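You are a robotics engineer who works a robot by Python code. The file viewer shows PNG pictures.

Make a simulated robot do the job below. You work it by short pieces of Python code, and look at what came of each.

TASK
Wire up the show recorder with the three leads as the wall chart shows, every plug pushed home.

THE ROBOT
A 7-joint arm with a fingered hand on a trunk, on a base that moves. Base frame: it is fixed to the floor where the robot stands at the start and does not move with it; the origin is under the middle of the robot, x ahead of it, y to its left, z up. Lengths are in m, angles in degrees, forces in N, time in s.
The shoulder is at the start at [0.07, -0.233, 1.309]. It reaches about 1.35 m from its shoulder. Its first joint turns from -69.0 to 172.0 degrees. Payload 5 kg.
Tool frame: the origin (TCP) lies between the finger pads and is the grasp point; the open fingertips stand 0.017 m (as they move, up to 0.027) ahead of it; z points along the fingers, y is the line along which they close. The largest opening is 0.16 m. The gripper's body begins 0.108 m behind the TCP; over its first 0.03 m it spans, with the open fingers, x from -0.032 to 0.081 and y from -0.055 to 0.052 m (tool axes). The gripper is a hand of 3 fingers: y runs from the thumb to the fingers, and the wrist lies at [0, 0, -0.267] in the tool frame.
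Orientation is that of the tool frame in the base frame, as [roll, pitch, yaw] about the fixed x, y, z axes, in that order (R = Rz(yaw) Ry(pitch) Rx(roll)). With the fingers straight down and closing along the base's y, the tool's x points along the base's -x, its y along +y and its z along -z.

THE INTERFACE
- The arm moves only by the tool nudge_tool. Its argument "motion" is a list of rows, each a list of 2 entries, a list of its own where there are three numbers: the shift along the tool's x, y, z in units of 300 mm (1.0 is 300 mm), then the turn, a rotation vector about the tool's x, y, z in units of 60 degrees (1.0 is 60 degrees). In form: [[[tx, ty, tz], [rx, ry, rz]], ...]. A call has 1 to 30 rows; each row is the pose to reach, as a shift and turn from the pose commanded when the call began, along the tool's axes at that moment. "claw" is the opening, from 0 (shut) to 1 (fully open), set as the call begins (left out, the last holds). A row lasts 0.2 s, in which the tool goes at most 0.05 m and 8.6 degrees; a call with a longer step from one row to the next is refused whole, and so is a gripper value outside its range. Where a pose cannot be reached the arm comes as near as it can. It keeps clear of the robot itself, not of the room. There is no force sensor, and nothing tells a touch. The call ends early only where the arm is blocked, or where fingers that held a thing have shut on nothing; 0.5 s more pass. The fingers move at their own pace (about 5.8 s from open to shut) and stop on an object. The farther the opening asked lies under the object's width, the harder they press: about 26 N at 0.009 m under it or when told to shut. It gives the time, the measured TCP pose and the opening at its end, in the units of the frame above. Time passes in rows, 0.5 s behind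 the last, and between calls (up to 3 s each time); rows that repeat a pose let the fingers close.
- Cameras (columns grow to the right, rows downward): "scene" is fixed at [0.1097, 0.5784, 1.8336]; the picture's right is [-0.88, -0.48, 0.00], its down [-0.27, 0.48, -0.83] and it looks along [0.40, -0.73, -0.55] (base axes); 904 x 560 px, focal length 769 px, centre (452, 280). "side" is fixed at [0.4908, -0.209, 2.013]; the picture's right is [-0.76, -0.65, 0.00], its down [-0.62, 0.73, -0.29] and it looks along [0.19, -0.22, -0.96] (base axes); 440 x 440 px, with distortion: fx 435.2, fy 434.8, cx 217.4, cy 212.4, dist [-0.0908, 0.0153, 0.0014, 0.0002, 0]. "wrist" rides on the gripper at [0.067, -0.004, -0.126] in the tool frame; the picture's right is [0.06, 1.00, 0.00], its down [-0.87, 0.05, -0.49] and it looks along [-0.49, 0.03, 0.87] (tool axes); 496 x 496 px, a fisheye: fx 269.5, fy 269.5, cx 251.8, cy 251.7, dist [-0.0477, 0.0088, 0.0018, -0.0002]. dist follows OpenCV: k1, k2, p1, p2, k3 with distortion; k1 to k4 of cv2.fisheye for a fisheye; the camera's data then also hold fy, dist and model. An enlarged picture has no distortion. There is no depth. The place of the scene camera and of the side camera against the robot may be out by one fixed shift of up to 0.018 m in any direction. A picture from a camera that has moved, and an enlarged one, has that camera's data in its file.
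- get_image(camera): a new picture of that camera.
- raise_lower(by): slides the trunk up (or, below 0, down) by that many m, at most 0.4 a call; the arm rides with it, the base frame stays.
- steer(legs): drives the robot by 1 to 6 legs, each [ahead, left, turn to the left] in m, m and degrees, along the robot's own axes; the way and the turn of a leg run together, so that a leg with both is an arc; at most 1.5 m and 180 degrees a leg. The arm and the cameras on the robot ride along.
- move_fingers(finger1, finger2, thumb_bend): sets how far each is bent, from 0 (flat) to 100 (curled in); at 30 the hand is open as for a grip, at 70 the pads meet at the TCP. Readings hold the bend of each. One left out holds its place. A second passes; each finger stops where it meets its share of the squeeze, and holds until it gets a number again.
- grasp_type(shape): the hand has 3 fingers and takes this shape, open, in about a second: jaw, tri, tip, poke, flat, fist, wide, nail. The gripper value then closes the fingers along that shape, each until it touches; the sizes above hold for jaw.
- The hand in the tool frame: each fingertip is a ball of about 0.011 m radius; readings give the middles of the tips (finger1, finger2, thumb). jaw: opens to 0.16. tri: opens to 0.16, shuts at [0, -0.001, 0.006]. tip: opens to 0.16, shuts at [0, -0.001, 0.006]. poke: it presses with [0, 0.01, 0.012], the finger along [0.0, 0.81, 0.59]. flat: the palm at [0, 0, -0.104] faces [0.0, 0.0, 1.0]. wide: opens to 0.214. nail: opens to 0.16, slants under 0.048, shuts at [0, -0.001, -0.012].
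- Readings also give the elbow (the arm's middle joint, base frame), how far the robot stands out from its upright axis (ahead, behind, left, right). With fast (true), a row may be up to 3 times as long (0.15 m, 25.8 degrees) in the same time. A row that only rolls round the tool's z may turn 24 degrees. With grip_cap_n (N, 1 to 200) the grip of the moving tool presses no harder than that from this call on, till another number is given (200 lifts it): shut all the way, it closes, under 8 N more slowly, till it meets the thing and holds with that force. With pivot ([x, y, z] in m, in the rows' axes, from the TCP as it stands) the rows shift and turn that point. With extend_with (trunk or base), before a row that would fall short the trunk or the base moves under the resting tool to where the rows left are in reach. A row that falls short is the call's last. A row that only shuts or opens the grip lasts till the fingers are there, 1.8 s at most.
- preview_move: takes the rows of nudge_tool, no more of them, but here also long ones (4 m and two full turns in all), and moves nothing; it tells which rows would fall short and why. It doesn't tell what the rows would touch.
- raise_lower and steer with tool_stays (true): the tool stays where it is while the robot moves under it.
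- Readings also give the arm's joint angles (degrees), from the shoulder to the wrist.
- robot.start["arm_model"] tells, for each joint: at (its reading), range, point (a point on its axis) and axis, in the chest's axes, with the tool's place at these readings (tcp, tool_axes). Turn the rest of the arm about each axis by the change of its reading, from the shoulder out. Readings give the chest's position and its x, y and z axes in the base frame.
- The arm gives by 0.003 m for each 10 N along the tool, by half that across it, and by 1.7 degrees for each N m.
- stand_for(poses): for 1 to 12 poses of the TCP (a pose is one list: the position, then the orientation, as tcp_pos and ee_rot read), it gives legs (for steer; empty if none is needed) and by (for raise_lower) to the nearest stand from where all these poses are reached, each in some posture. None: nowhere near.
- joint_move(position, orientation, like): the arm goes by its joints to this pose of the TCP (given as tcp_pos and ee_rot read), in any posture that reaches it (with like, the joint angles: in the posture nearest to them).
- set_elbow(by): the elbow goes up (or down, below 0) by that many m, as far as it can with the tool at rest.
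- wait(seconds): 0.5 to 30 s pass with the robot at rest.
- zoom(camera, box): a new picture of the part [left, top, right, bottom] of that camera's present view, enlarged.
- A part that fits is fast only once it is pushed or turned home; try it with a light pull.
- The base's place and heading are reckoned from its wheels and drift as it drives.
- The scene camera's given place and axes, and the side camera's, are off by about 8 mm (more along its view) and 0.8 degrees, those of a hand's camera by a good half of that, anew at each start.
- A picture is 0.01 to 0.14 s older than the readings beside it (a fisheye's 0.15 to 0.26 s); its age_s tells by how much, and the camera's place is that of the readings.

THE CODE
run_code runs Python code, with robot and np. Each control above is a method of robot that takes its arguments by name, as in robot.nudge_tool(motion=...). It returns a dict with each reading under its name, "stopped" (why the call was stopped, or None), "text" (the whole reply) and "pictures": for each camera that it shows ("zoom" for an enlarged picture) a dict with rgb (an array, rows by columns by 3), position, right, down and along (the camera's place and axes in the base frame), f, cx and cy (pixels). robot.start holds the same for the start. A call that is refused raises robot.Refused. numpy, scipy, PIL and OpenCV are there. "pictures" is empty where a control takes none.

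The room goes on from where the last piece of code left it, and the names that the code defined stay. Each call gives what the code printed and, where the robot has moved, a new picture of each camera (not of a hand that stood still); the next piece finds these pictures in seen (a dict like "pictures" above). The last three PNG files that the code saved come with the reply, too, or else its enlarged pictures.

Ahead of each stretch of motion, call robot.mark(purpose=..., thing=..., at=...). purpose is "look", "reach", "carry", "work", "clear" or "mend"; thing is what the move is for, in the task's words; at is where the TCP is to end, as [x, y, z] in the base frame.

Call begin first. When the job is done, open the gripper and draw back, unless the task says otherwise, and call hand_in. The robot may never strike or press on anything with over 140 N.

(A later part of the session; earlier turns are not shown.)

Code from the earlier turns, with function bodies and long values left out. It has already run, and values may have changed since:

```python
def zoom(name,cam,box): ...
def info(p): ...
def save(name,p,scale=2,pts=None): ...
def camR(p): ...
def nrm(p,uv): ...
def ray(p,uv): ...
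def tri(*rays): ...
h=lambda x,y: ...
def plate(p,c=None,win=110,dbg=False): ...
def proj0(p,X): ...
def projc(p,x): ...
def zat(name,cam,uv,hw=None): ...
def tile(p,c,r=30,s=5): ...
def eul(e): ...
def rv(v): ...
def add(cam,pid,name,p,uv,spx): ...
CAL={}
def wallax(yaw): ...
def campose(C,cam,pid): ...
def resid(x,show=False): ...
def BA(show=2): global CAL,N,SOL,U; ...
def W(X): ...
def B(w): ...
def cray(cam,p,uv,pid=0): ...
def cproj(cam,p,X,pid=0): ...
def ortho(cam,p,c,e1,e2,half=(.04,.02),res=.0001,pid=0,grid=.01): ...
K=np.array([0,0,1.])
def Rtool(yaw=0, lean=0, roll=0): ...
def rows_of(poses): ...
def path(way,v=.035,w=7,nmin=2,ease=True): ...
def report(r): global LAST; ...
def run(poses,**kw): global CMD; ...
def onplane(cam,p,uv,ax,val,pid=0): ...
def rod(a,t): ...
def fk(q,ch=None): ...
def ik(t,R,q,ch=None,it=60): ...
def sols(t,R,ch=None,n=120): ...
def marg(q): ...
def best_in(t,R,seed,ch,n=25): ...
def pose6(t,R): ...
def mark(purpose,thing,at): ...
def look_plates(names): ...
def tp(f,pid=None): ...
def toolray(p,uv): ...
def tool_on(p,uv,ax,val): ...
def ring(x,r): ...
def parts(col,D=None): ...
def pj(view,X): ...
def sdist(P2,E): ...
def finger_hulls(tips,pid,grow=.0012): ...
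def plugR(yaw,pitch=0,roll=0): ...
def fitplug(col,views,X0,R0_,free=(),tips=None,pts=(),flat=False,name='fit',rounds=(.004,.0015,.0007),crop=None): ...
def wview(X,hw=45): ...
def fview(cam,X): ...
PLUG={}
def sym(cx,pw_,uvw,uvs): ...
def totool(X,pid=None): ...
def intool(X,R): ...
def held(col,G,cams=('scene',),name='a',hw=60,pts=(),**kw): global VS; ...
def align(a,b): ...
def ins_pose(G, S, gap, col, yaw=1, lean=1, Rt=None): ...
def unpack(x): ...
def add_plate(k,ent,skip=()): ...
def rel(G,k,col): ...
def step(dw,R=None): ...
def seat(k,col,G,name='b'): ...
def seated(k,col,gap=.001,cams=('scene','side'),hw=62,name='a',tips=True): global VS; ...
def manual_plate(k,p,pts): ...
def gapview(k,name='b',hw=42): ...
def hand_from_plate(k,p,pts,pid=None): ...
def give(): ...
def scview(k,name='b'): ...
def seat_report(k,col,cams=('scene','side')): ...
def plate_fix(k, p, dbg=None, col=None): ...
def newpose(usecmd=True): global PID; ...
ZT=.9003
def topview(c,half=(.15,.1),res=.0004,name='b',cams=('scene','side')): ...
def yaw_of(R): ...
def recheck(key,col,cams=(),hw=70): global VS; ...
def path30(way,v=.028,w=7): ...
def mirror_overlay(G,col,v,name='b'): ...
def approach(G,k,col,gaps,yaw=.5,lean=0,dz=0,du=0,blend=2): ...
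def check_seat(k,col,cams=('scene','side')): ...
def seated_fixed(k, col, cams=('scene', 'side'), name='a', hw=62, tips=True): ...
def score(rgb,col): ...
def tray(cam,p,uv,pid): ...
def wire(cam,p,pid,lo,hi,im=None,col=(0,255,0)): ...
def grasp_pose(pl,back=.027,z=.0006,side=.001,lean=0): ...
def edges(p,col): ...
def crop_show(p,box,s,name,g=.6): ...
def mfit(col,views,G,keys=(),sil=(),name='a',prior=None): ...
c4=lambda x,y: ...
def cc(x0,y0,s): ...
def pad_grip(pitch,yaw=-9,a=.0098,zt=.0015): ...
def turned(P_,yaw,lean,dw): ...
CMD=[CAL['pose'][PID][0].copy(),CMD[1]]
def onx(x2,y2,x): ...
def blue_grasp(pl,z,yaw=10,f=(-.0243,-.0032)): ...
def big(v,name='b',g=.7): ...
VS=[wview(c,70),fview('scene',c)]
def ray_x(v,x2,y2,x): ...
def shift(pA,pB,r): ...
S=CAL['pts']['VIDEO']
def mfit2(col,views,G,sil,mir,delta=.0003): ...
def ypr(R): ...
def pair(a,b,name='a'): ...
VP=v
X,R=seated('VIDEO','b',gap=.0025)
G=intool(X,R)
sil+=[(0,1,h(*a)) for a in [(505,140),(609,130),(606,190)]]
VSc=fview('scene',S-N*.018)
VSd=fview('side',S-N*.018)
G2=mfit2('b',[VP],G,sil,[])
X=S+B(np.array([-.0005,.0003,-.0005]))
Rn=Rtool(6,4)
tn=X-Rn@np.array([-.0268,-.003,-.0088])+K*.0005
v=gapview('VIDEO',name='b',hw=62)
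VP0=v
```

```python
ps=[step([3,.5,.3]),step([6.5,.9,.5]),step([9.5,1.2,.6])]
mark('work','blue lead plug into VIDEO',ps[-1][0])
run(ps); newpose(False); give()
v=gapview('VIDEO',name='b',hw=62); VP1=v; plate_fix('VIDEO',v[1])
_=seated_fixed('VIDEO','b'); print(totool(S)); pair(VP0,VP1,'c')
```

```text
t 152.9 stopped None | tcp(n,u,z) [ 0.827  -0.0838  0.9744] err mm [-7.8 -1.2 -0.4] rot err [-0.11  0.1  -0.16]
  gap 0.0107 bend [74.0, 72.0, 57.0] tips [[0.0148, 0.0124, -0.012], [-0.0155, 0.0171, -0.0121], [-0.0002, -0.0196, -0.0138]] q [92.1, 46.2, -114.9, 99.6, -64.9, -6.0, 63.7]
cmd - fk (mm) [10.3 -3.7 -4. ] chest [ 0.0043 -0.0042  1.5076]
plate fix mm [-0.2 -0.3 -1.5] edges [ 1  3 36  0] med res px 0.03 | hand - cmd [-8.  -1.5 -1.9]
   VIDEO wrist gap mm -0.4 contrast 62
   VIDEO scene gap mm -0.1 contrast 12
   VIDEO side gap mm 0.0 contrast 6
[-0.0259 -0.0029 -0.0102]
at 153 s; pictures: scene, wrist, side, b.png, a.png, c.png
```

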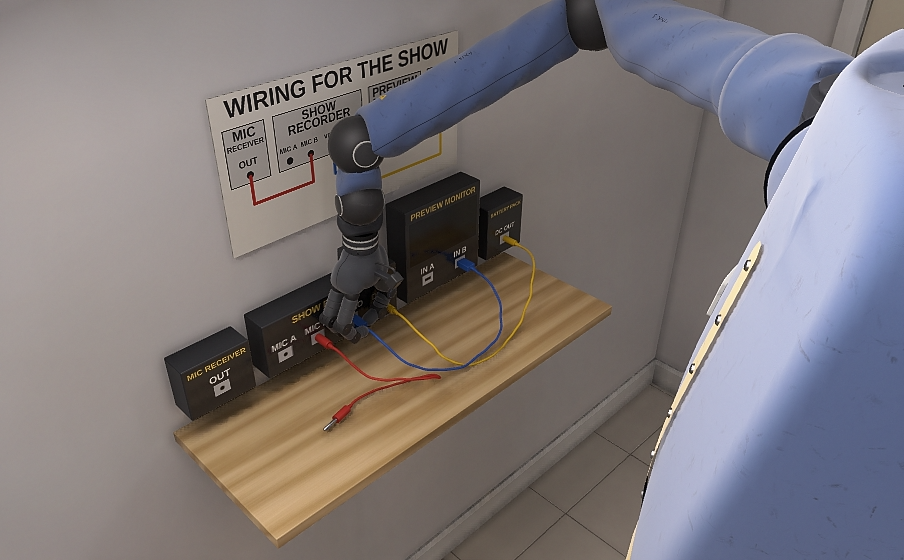

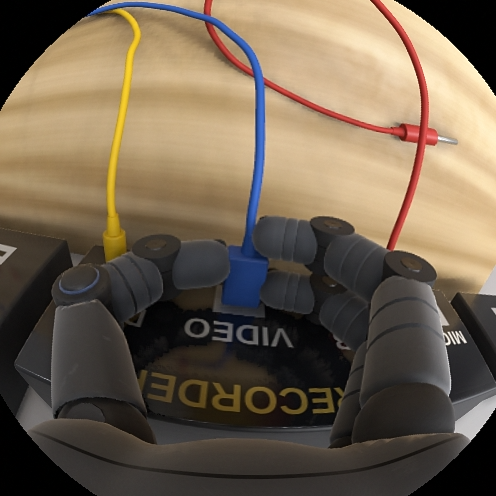

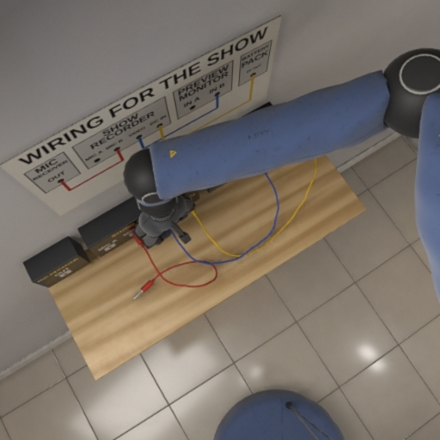

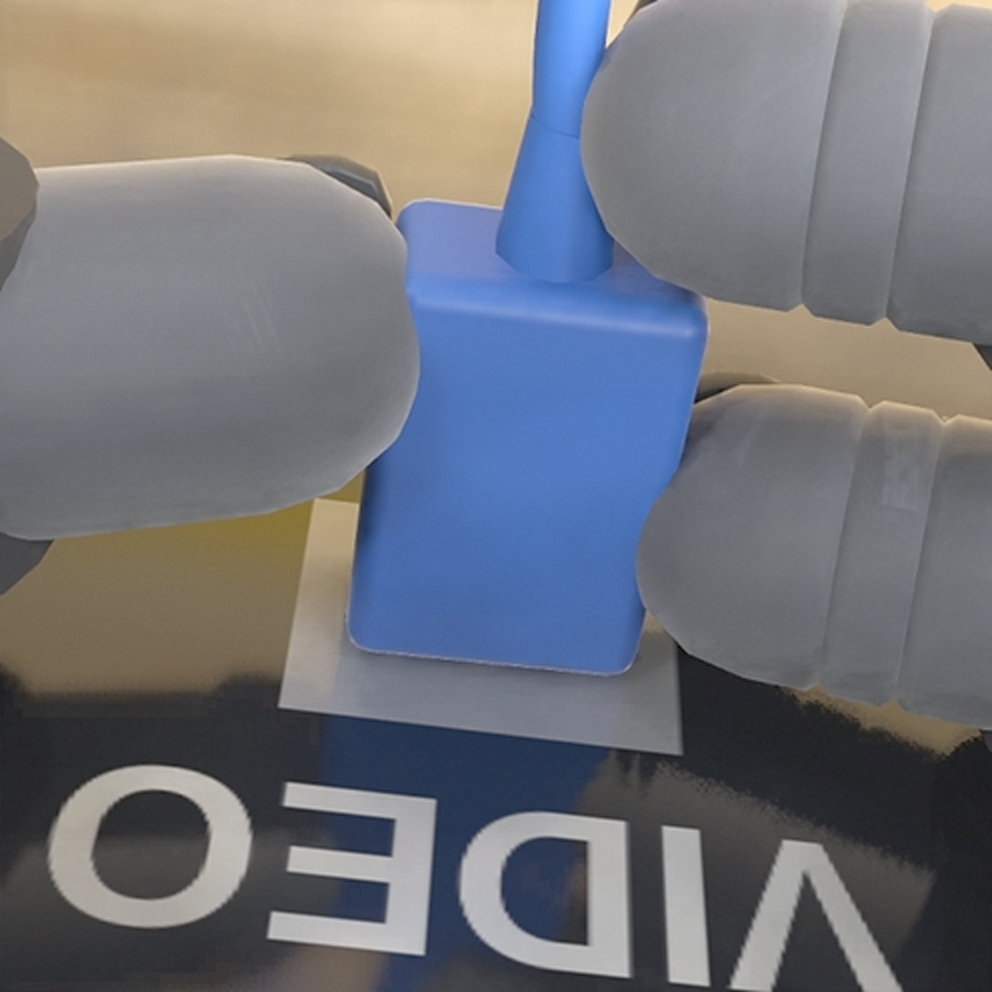

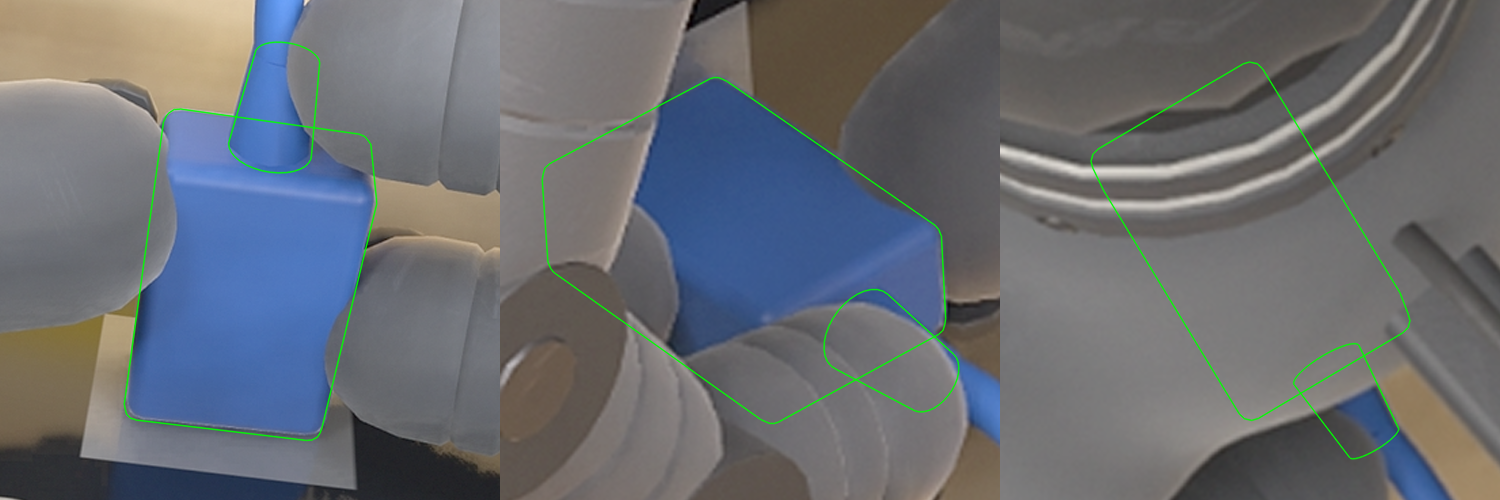

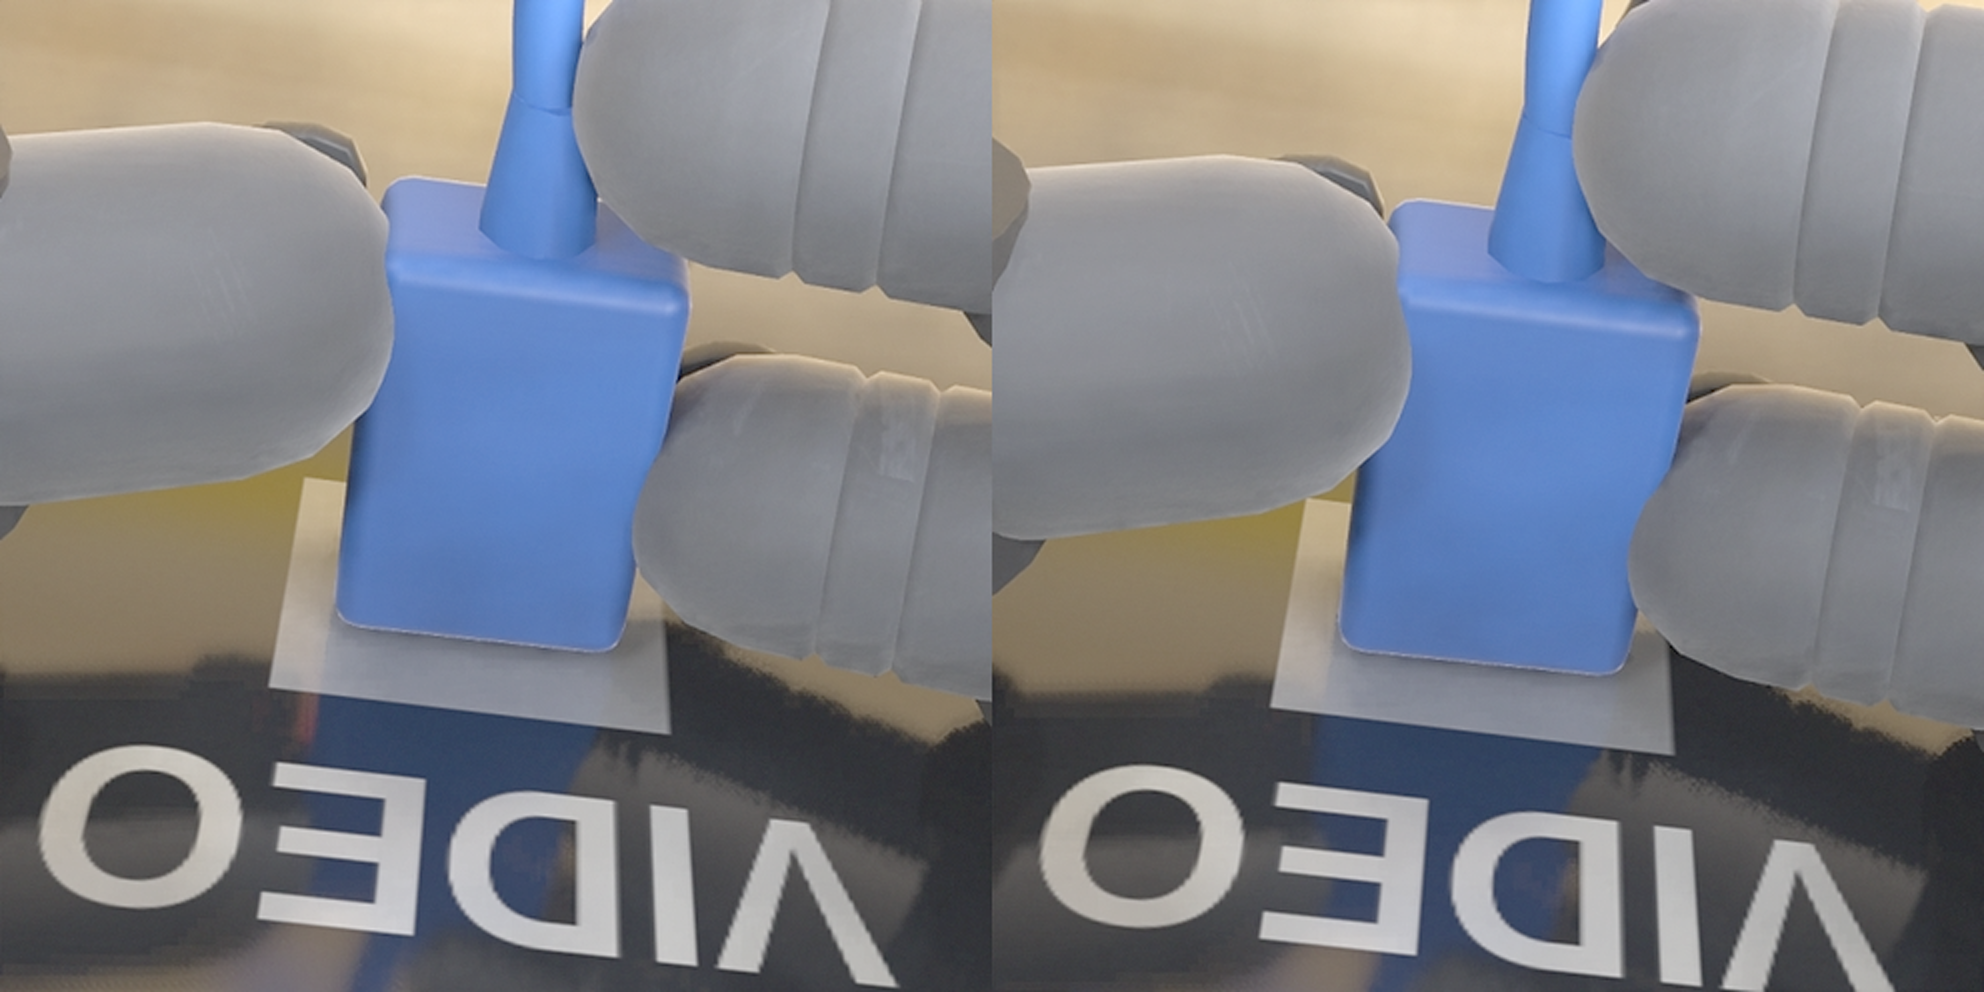

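```python
ps=[step([-4.5,-.5,-.2]),step([-8.5,-.9,-.5]),step([-10.3,-.9,-.5])]
mark('work','blue lead plug in VIDEO',ps[-1][0])
run(ps); newpose(); give()
v=gapview('VIDEO',name='b',hw=62); VP2=v; plate_fix('VIDEO',v[1])
_=seated_fixed('VIDEO','b'); print(totool(S))
Xr,Rr_=PLUG['rL'][:2]; c=Xr-Rr_[:,0]*.005
PLUG['rL']=fitplug('r',[fview('scene',c),fview('side',c)],Xr,Rr_,flat=True,name='b',rounds=(.006,.003,.001))
topview(B(np.array([.73,-.02,ZT])),(.26,.13),res=.0004,name='c')
```

```text
t 153.6 stopped None | tcp(n,u,z) [ 0.8254 -0.0837  0.9732] err mm [ 0.9 -0.1 -1.1] rot err [-0.1   0.1  -0.06]
  gap 0.0106 bend [74.0, 72.0, 57.0] tips [[0.0148, 0.0124, -0.012], [-0.0155, 0.0171, -0.0121], [-0.0002, -0.0196, -0.0138]] q [92.1, 46.6, -114.7, 100.4, -65.1, -6.5, 64.2]
cmd - fk (mm) [ 3.8 -3.2 -6.1] chest [ 0.009  -0.0049  1.5077]
plate fix mm [ 1.8 -0.4 -1.2] edges [ 2  4 36  0] med res px 0.05 | hand - cmd [ 2.1 -0.4 -1.4]
   VIDEO wrist gap mm -0.4 contrast 112
   VIDEO scene gap mm 0.2 contrast 22
   VIDEO side gap mm 8.0 contrast 3
[-0.0261 -0.0031 -0.0102]
b front [0.7346 0.0511 0.9076] yaw 103.1 pitch-up -0.0 roll -0.0 {} n [522, 390] rms [0.11, 0.15]
at 154 s; pictures: scene, wrist, side, a.png, b.png, c.png
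```

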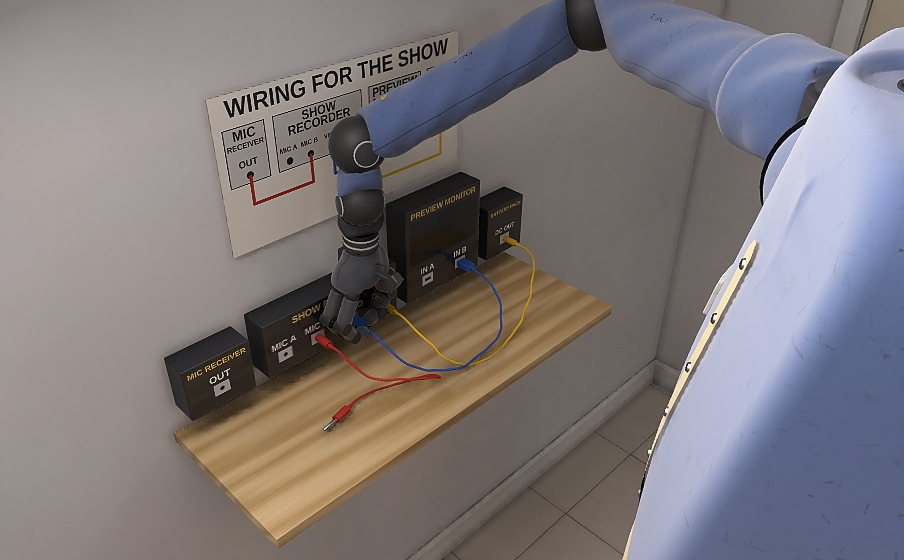

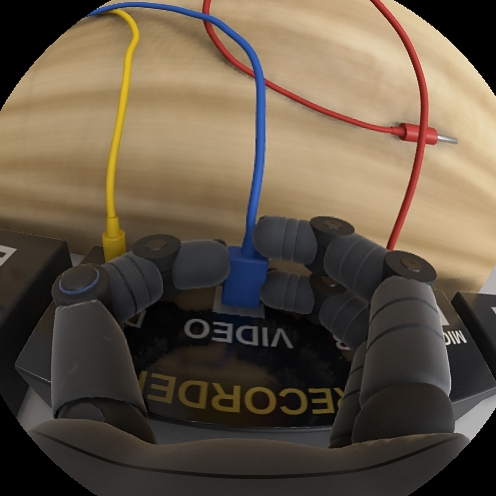

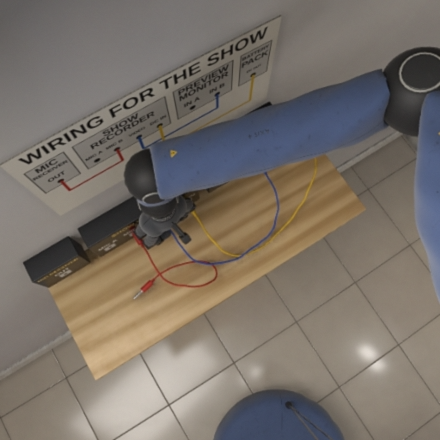

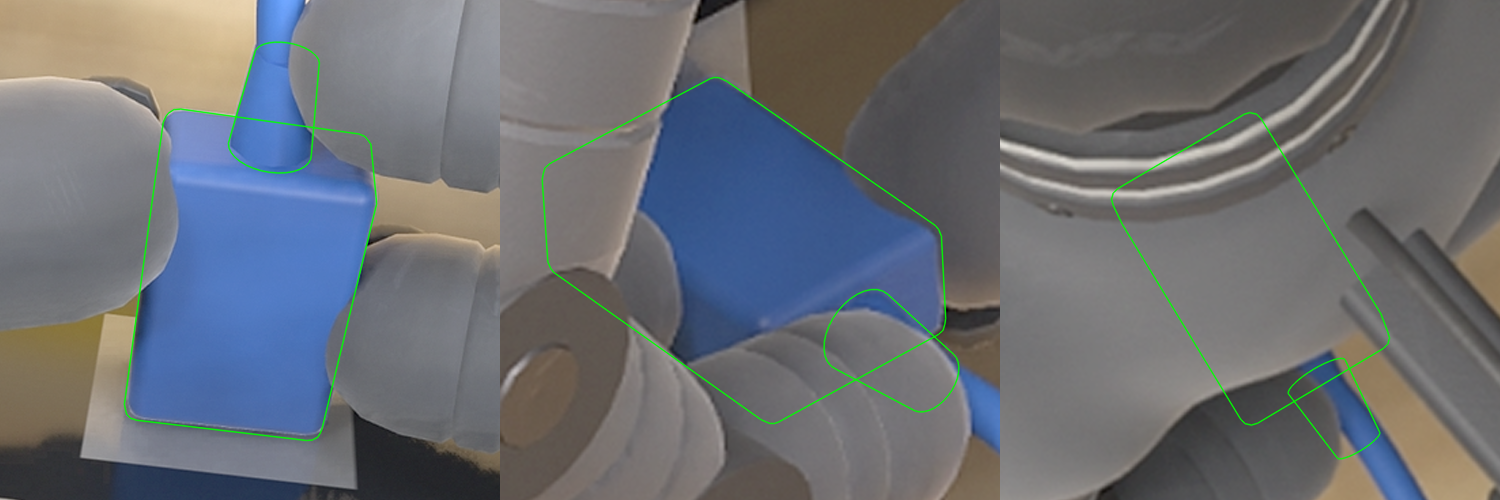

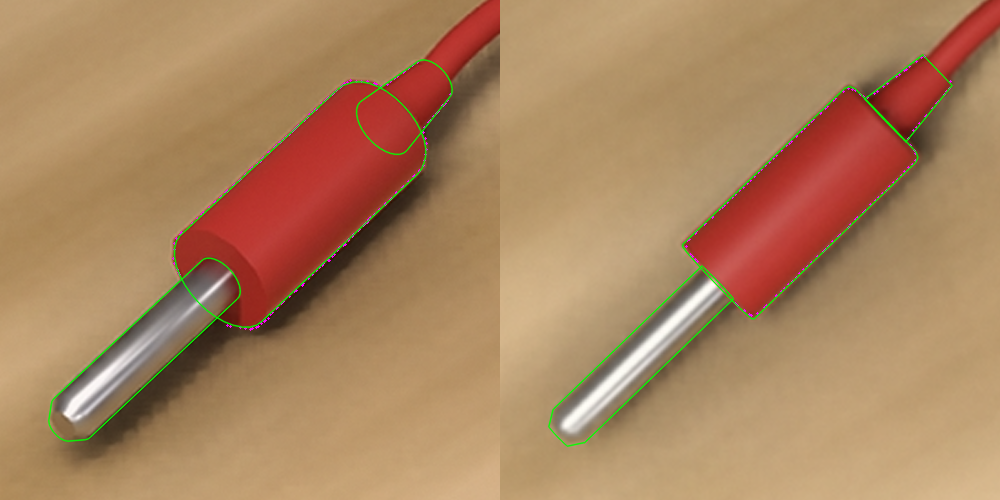

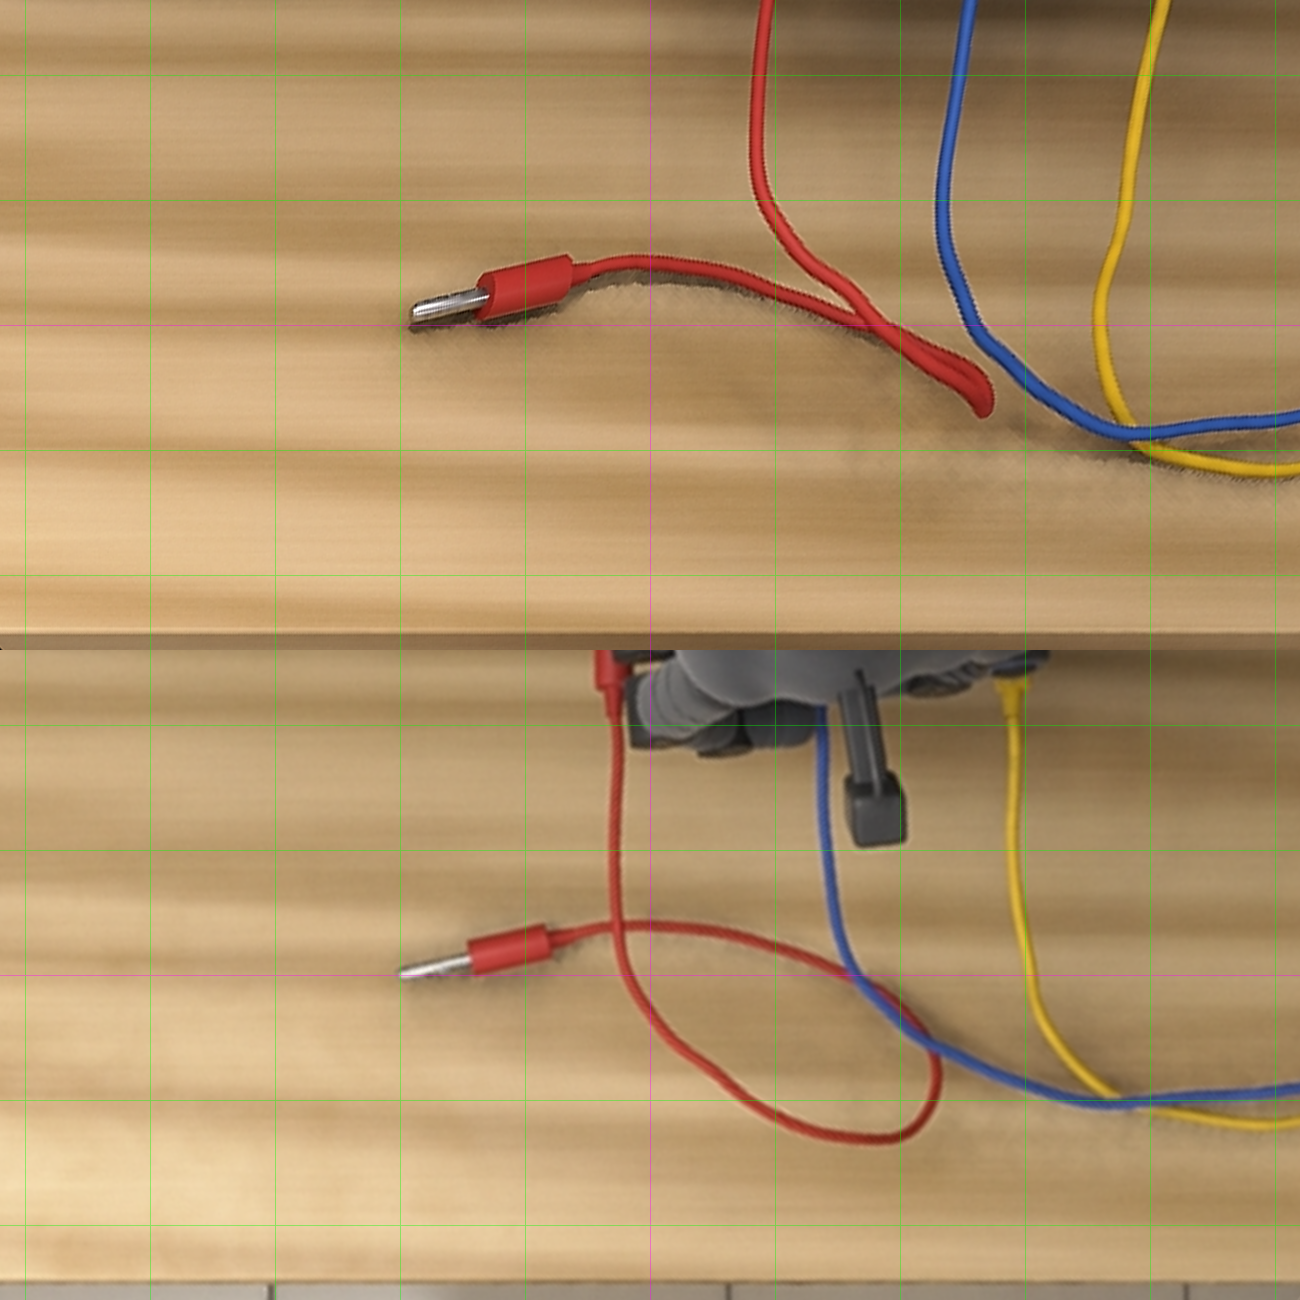

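```python
def red_grasp(pl,z,back=.0275,yaw=3,fy=-.0025):
    X,R=pl[:2]; Rg=Rtool(yaw_of(R)+yaw); t=X+Rg[:,0]*back-Rg[:,1]*fy; t[2]=ZT+z
    return t,Rg
hov=red_grasp(PLUG['rL'],.004); ax_=PLUG['rL'][1][:,0]; print(W(hov[0]))
w0=W(CMD[0])
way=[(B(w0+[-.001,0,.030]),CMD[1]),(B(np.array([.785,-.045,1.03])),Rtool(25,3)),(B(np.array([.735,.055,1.015])),Rtool(88)),(hov[0]+ax_*.036+K*.05,hov[1]),(hov[0]+ax_*.022+K*.014,hov[1]),hov]
print(robot.preview_move(motion=rows_of(path30(way)))['text'])
for t,R in path30(way)[::2]: print(W(t),ypr(R),'thumb PIP',W(t+R@[0,-.067,-.057]),'f1 DIP',W(t+R@[.015,.046,-.019]))
```

```text
[0.7399 0.024  0.9043]
every row is in reach
fingertips at the last pose, as now bent (base frame): [[0.701, -0.214, 0.916], [0.696, -0.184, 0.916], [0.732, -0.2, 0.918]]
[ 0.8245 -0.0836  0.9772] yaw 6.0 lean 4.0 roll -0.0 thumb PIP [ 0.8275 -0.1506  1.0341] f1 DIP [ 0.8035 -0.0395  0.9951]
[ 0.8239 -0.0836  0.9988] yaw 6.0 lean 4.0 roll -0.0 thumb PIP [ 0.827  -0.1506  1.0556] f1 DIP [ 0.8029 -0.0395  1.0167]
[ 0.8107 -0.0724  1.0199] yaw 11.3 lean 3.7 roll 0.0 thumb PIP [ 0.8202 -0.1389  1.0768] f1 DIP [ 0.7858 -0.0305  1.0379]
[ 0.7833 -0.0425  1.03  ] yaw 26.3 lean 2.9 roll -0.0 thumb PIP [ 0.8105 -0.1038  1.0869] f1 DIP [ 0.7486 -0.0084  1.0482]
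[ 0.7691 -0.0183  1.0294] yaw 38.7 lean 2.3 roll -0.2 thumb PIP [ 0.8092 -0.0719  1.0866] f1 DIP [0.7281 0.0077 1.0477]
[0.757  0.0064 1.0278] yaw 51.1 lean 1.5 roll -0.2 thumb PIP [ 0.808  -0.0367  1.085 ] f1 DIP [0.7114 0.0233 1.0462]
[0.747  0.0288 1.0249] yaw 63.5 lean 0.8 roll -0.2 thumb PIP [ 0.8064 -0.0018  1.0821] f1 DIP [0.699  0.0357 1.0435]
[0.7396 0.046  1.0206] yaw 75.9 lean 0.3 roll -0.1 thumb PIP [0.8044 0.0294 1.0778] f1 DIP [0.6913 0.0426 1.0395]
[0.7349 0.0551 1.0149] yaw 88.2 lean -0.0 roll 0.0 thumb PIP [0.8019 0.053  1.0719] f1 DIP [0.6885 0.0415 1.0339]
[0.7321 0.0586 0.9766] yaw 103.3 lean -0.0 roll 0.0 thumb PIP [0.7973 0.074  1.0335] f1 DIP [0.6908 0.0334 0.9956]
[0.7333 0.0522 0.9296] yaw 106.1 lean -0.0 roll 0.0 thumb PIP [0.7977 0.0708 0.9866] f1 DIP [0.6933 0.025  0.9486]
[0.7376 0.0336 0.9087] yaw 106.1 lean -0.0 roll 0.0 thumb PIP [0.802  0.0522 0.9657] f1 DIP [0.6976 0.0064 0.9277]
[0.7399 0.024  0.9043] yaw 106.1 lean -0.0 roll 0.0 thumb PIP [0.8042 0.0426 0.9613] f1 DIP [ 0.6999 -0.0032  0.9233]
at 154 s; pictures: scene, wrist, side
```

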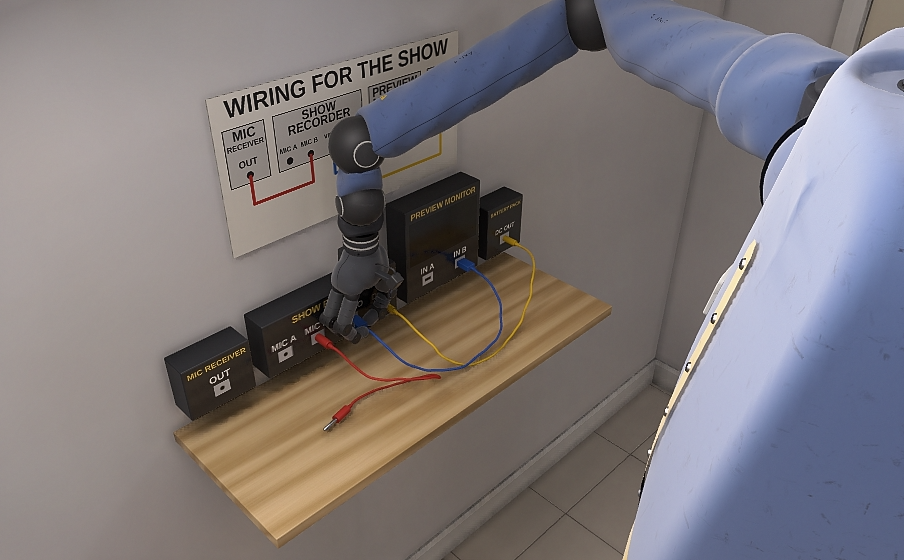

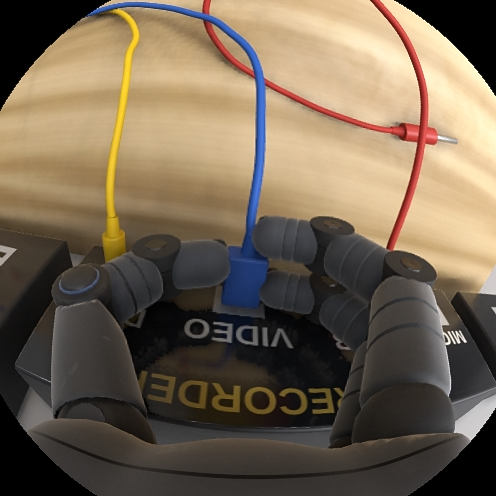

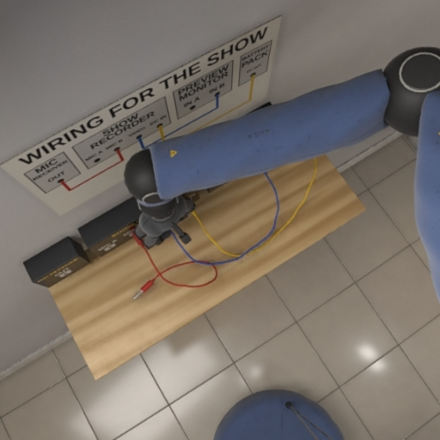

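```python
mark('clear','blue lead plug in VIDEO',way[0][0])
run([step([2,-.3,0]),step([2,-.3,0]),step([1,-.3,4])],claw=.175)
mark('reach','red lead, free plug',red_grasp(PLUG['rL'],-.0007)[0])
run(path30(way)); newpose(); give()
_=seated_fixed('VIDEO','b',hw=0,tips=False,name='c')
pl=recheck('rL','r',cams=('scene',))
```

```text
t 154.7 stopped None | tcp(n,u,z) [ 0.8244 -0.084   0.9766] err mm [-1.1 -0.1 -1.7] rot err [-0.22  0.1  -0.26]
  gap 0.0277 bend [68.0, 68.0, 53.0] tips [[0.0149, 0.0244, -0.0105], [-0.0149, 0.0248, -0.0117], [0.0002, -0.0262, -0.0125]] q [92.3, 46.7, -114.6, 100.6, -65.4, -6.3, 64.2]
t 159.9 stopped None | tcp(n,u,z) [0.7377 0.0228 0.905 ] err mm [-2.1 -1.2  0.7] rot err [-0.1  -0.2   0.08]
  gap 0.0277 bend [68.0, 68.0, 53.0] tips [[0.0149, 0.0244, -0.0105], [-0.0149, 0.0248, -0.0117], [0.0002, -0.0262, -0.0125]] q [91.7, 33.7, -124.2, 101.9, -57.1, -5.3, -22.5]
cmd - fk (mm) [ 5.7 -0.9 -4.2] chest [ 0.0075 -0.0033  1.5082]
   VIDEO scene gap mm -0.1 contrast 20
   VIDEO side gap mm -2.0 contrast 0
expected plug front in tool [-0.0277 -0.0031 -0.0031] axis [-0.9987 -0.0517  0.0017] yaw to fingers -3.0, pitch down 0.1
a front [0.7351 0.0528 0.9067] yaw 103.2 pitch-up -0.0 roll 0.0 {} n [489, 373] rms [0.15, 0.21]
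plug front in tool [-0.0292 -0.004  -0.0022] axis [-0.9987 -0.0502  0.0017] yaw to fingers -2.9, pitch down 0.1
at 160 s; pictures: scene, wrist, side, c.png, a.png
```

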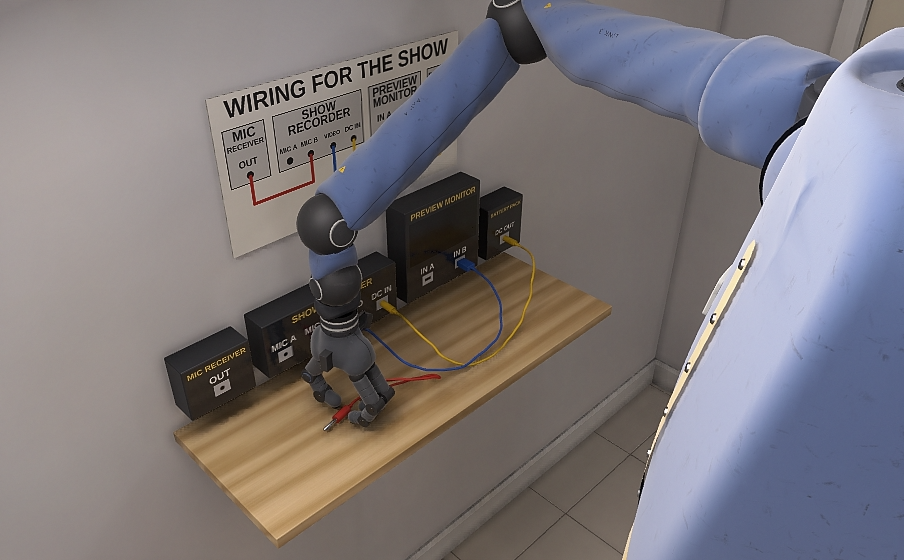

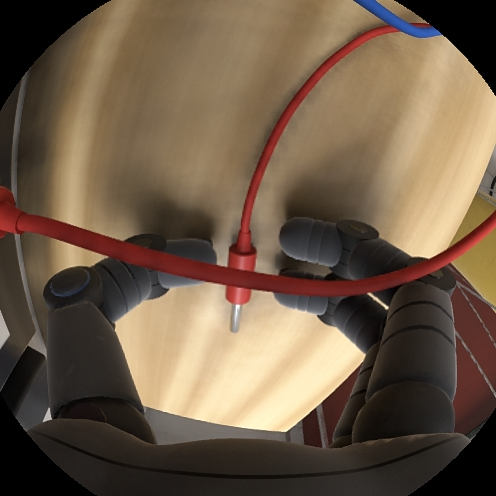

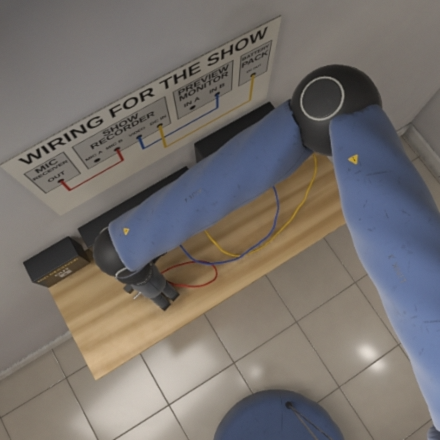

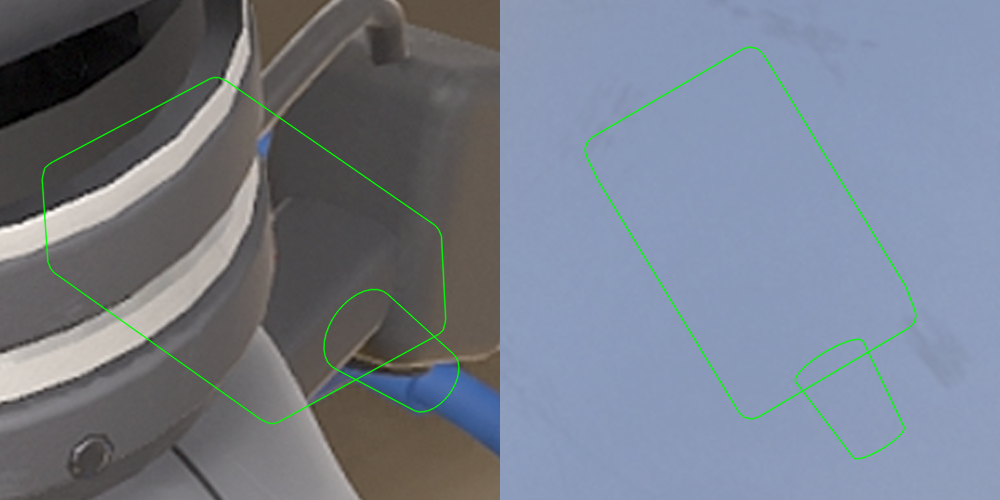

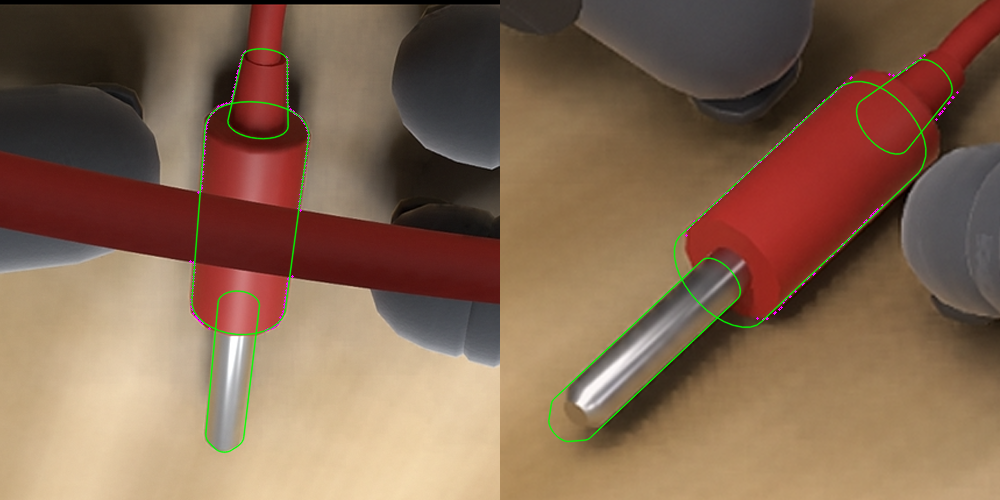

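```python
t=CMD[0]+CMD[1]@np.array([-.0008,-.0014,0]); t[2]=ZT-.0008
run([(t+K*.002,CMD[1]),(t,CMD[1])],claw=.15)
run([tuple(CMD)],claw=0,grip_cap_n=7); newpose(); give()
G=(np.array([-.028,-.003,-.008]),intool(*pl[:2])[1])
G=held('r',G,cams=('scene',),hw=75); big(VS[0],'b'); big(VS[1],'c')
```

```text
t 160.7 stopped None | tcp(n,u,z) [0.7408 0.0233 0.8994] err mm [-0.2 -1.8 -0.1] rot err [-0.1  -0.1   0.08]
  gap 0.0235 bend [71.0, 71.0, 57.0] tips [[0.0148, 0.0204, -0.0133], [-0.0157, 0.0206, -0.0127], [0.0003, -0.0198, -0.0152]] q [91.4, 33.5, -124.2, 101.5, -56.9, -5.4, -22.6]
t 162.2 stopped None | tcp(n,u,z) [0.7409 0.0234 0.8997] err mm [-0.1 -1.8  0.2] rot err [-0.1  -0.2   0.08]
  gap 0.0064 bend [74.0, 73.0, 59.0] tips [[0.0149, 0.0119, -0.0124], [-0.015, 0.0137, -0.0123], [0.0, -0.0169, -0.0134]] q [91.4, 33.5, -124.2, 101.5, -56.9, -5.4, -22.6]
cmd - fk (mm) [ 5.7 -1.2 -5.5] chest [ 0.0075 -0.0032  1.5082]
plug front in tool [-0.0286 -0.0021 -0.0071] axis [-0.9987 -0.0502  0.0017] yaw to fingers -2.9, pitch down 0.1
a front [0.7358 0.0543 0.9052] yaw 101.9 pitch-up -0.3 roll -0.0 {} n [218, 134] rms [0.22, 0.23]
plug front in tool [-0.0299 -0.0032 -0.0056] axis [-0.9973 -0.0726  0.0069] yaw to fingers -4.2, pitch down 0.4
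at 162 s; pictures: scene, wrist, side, a.png, b.png, c.png
```

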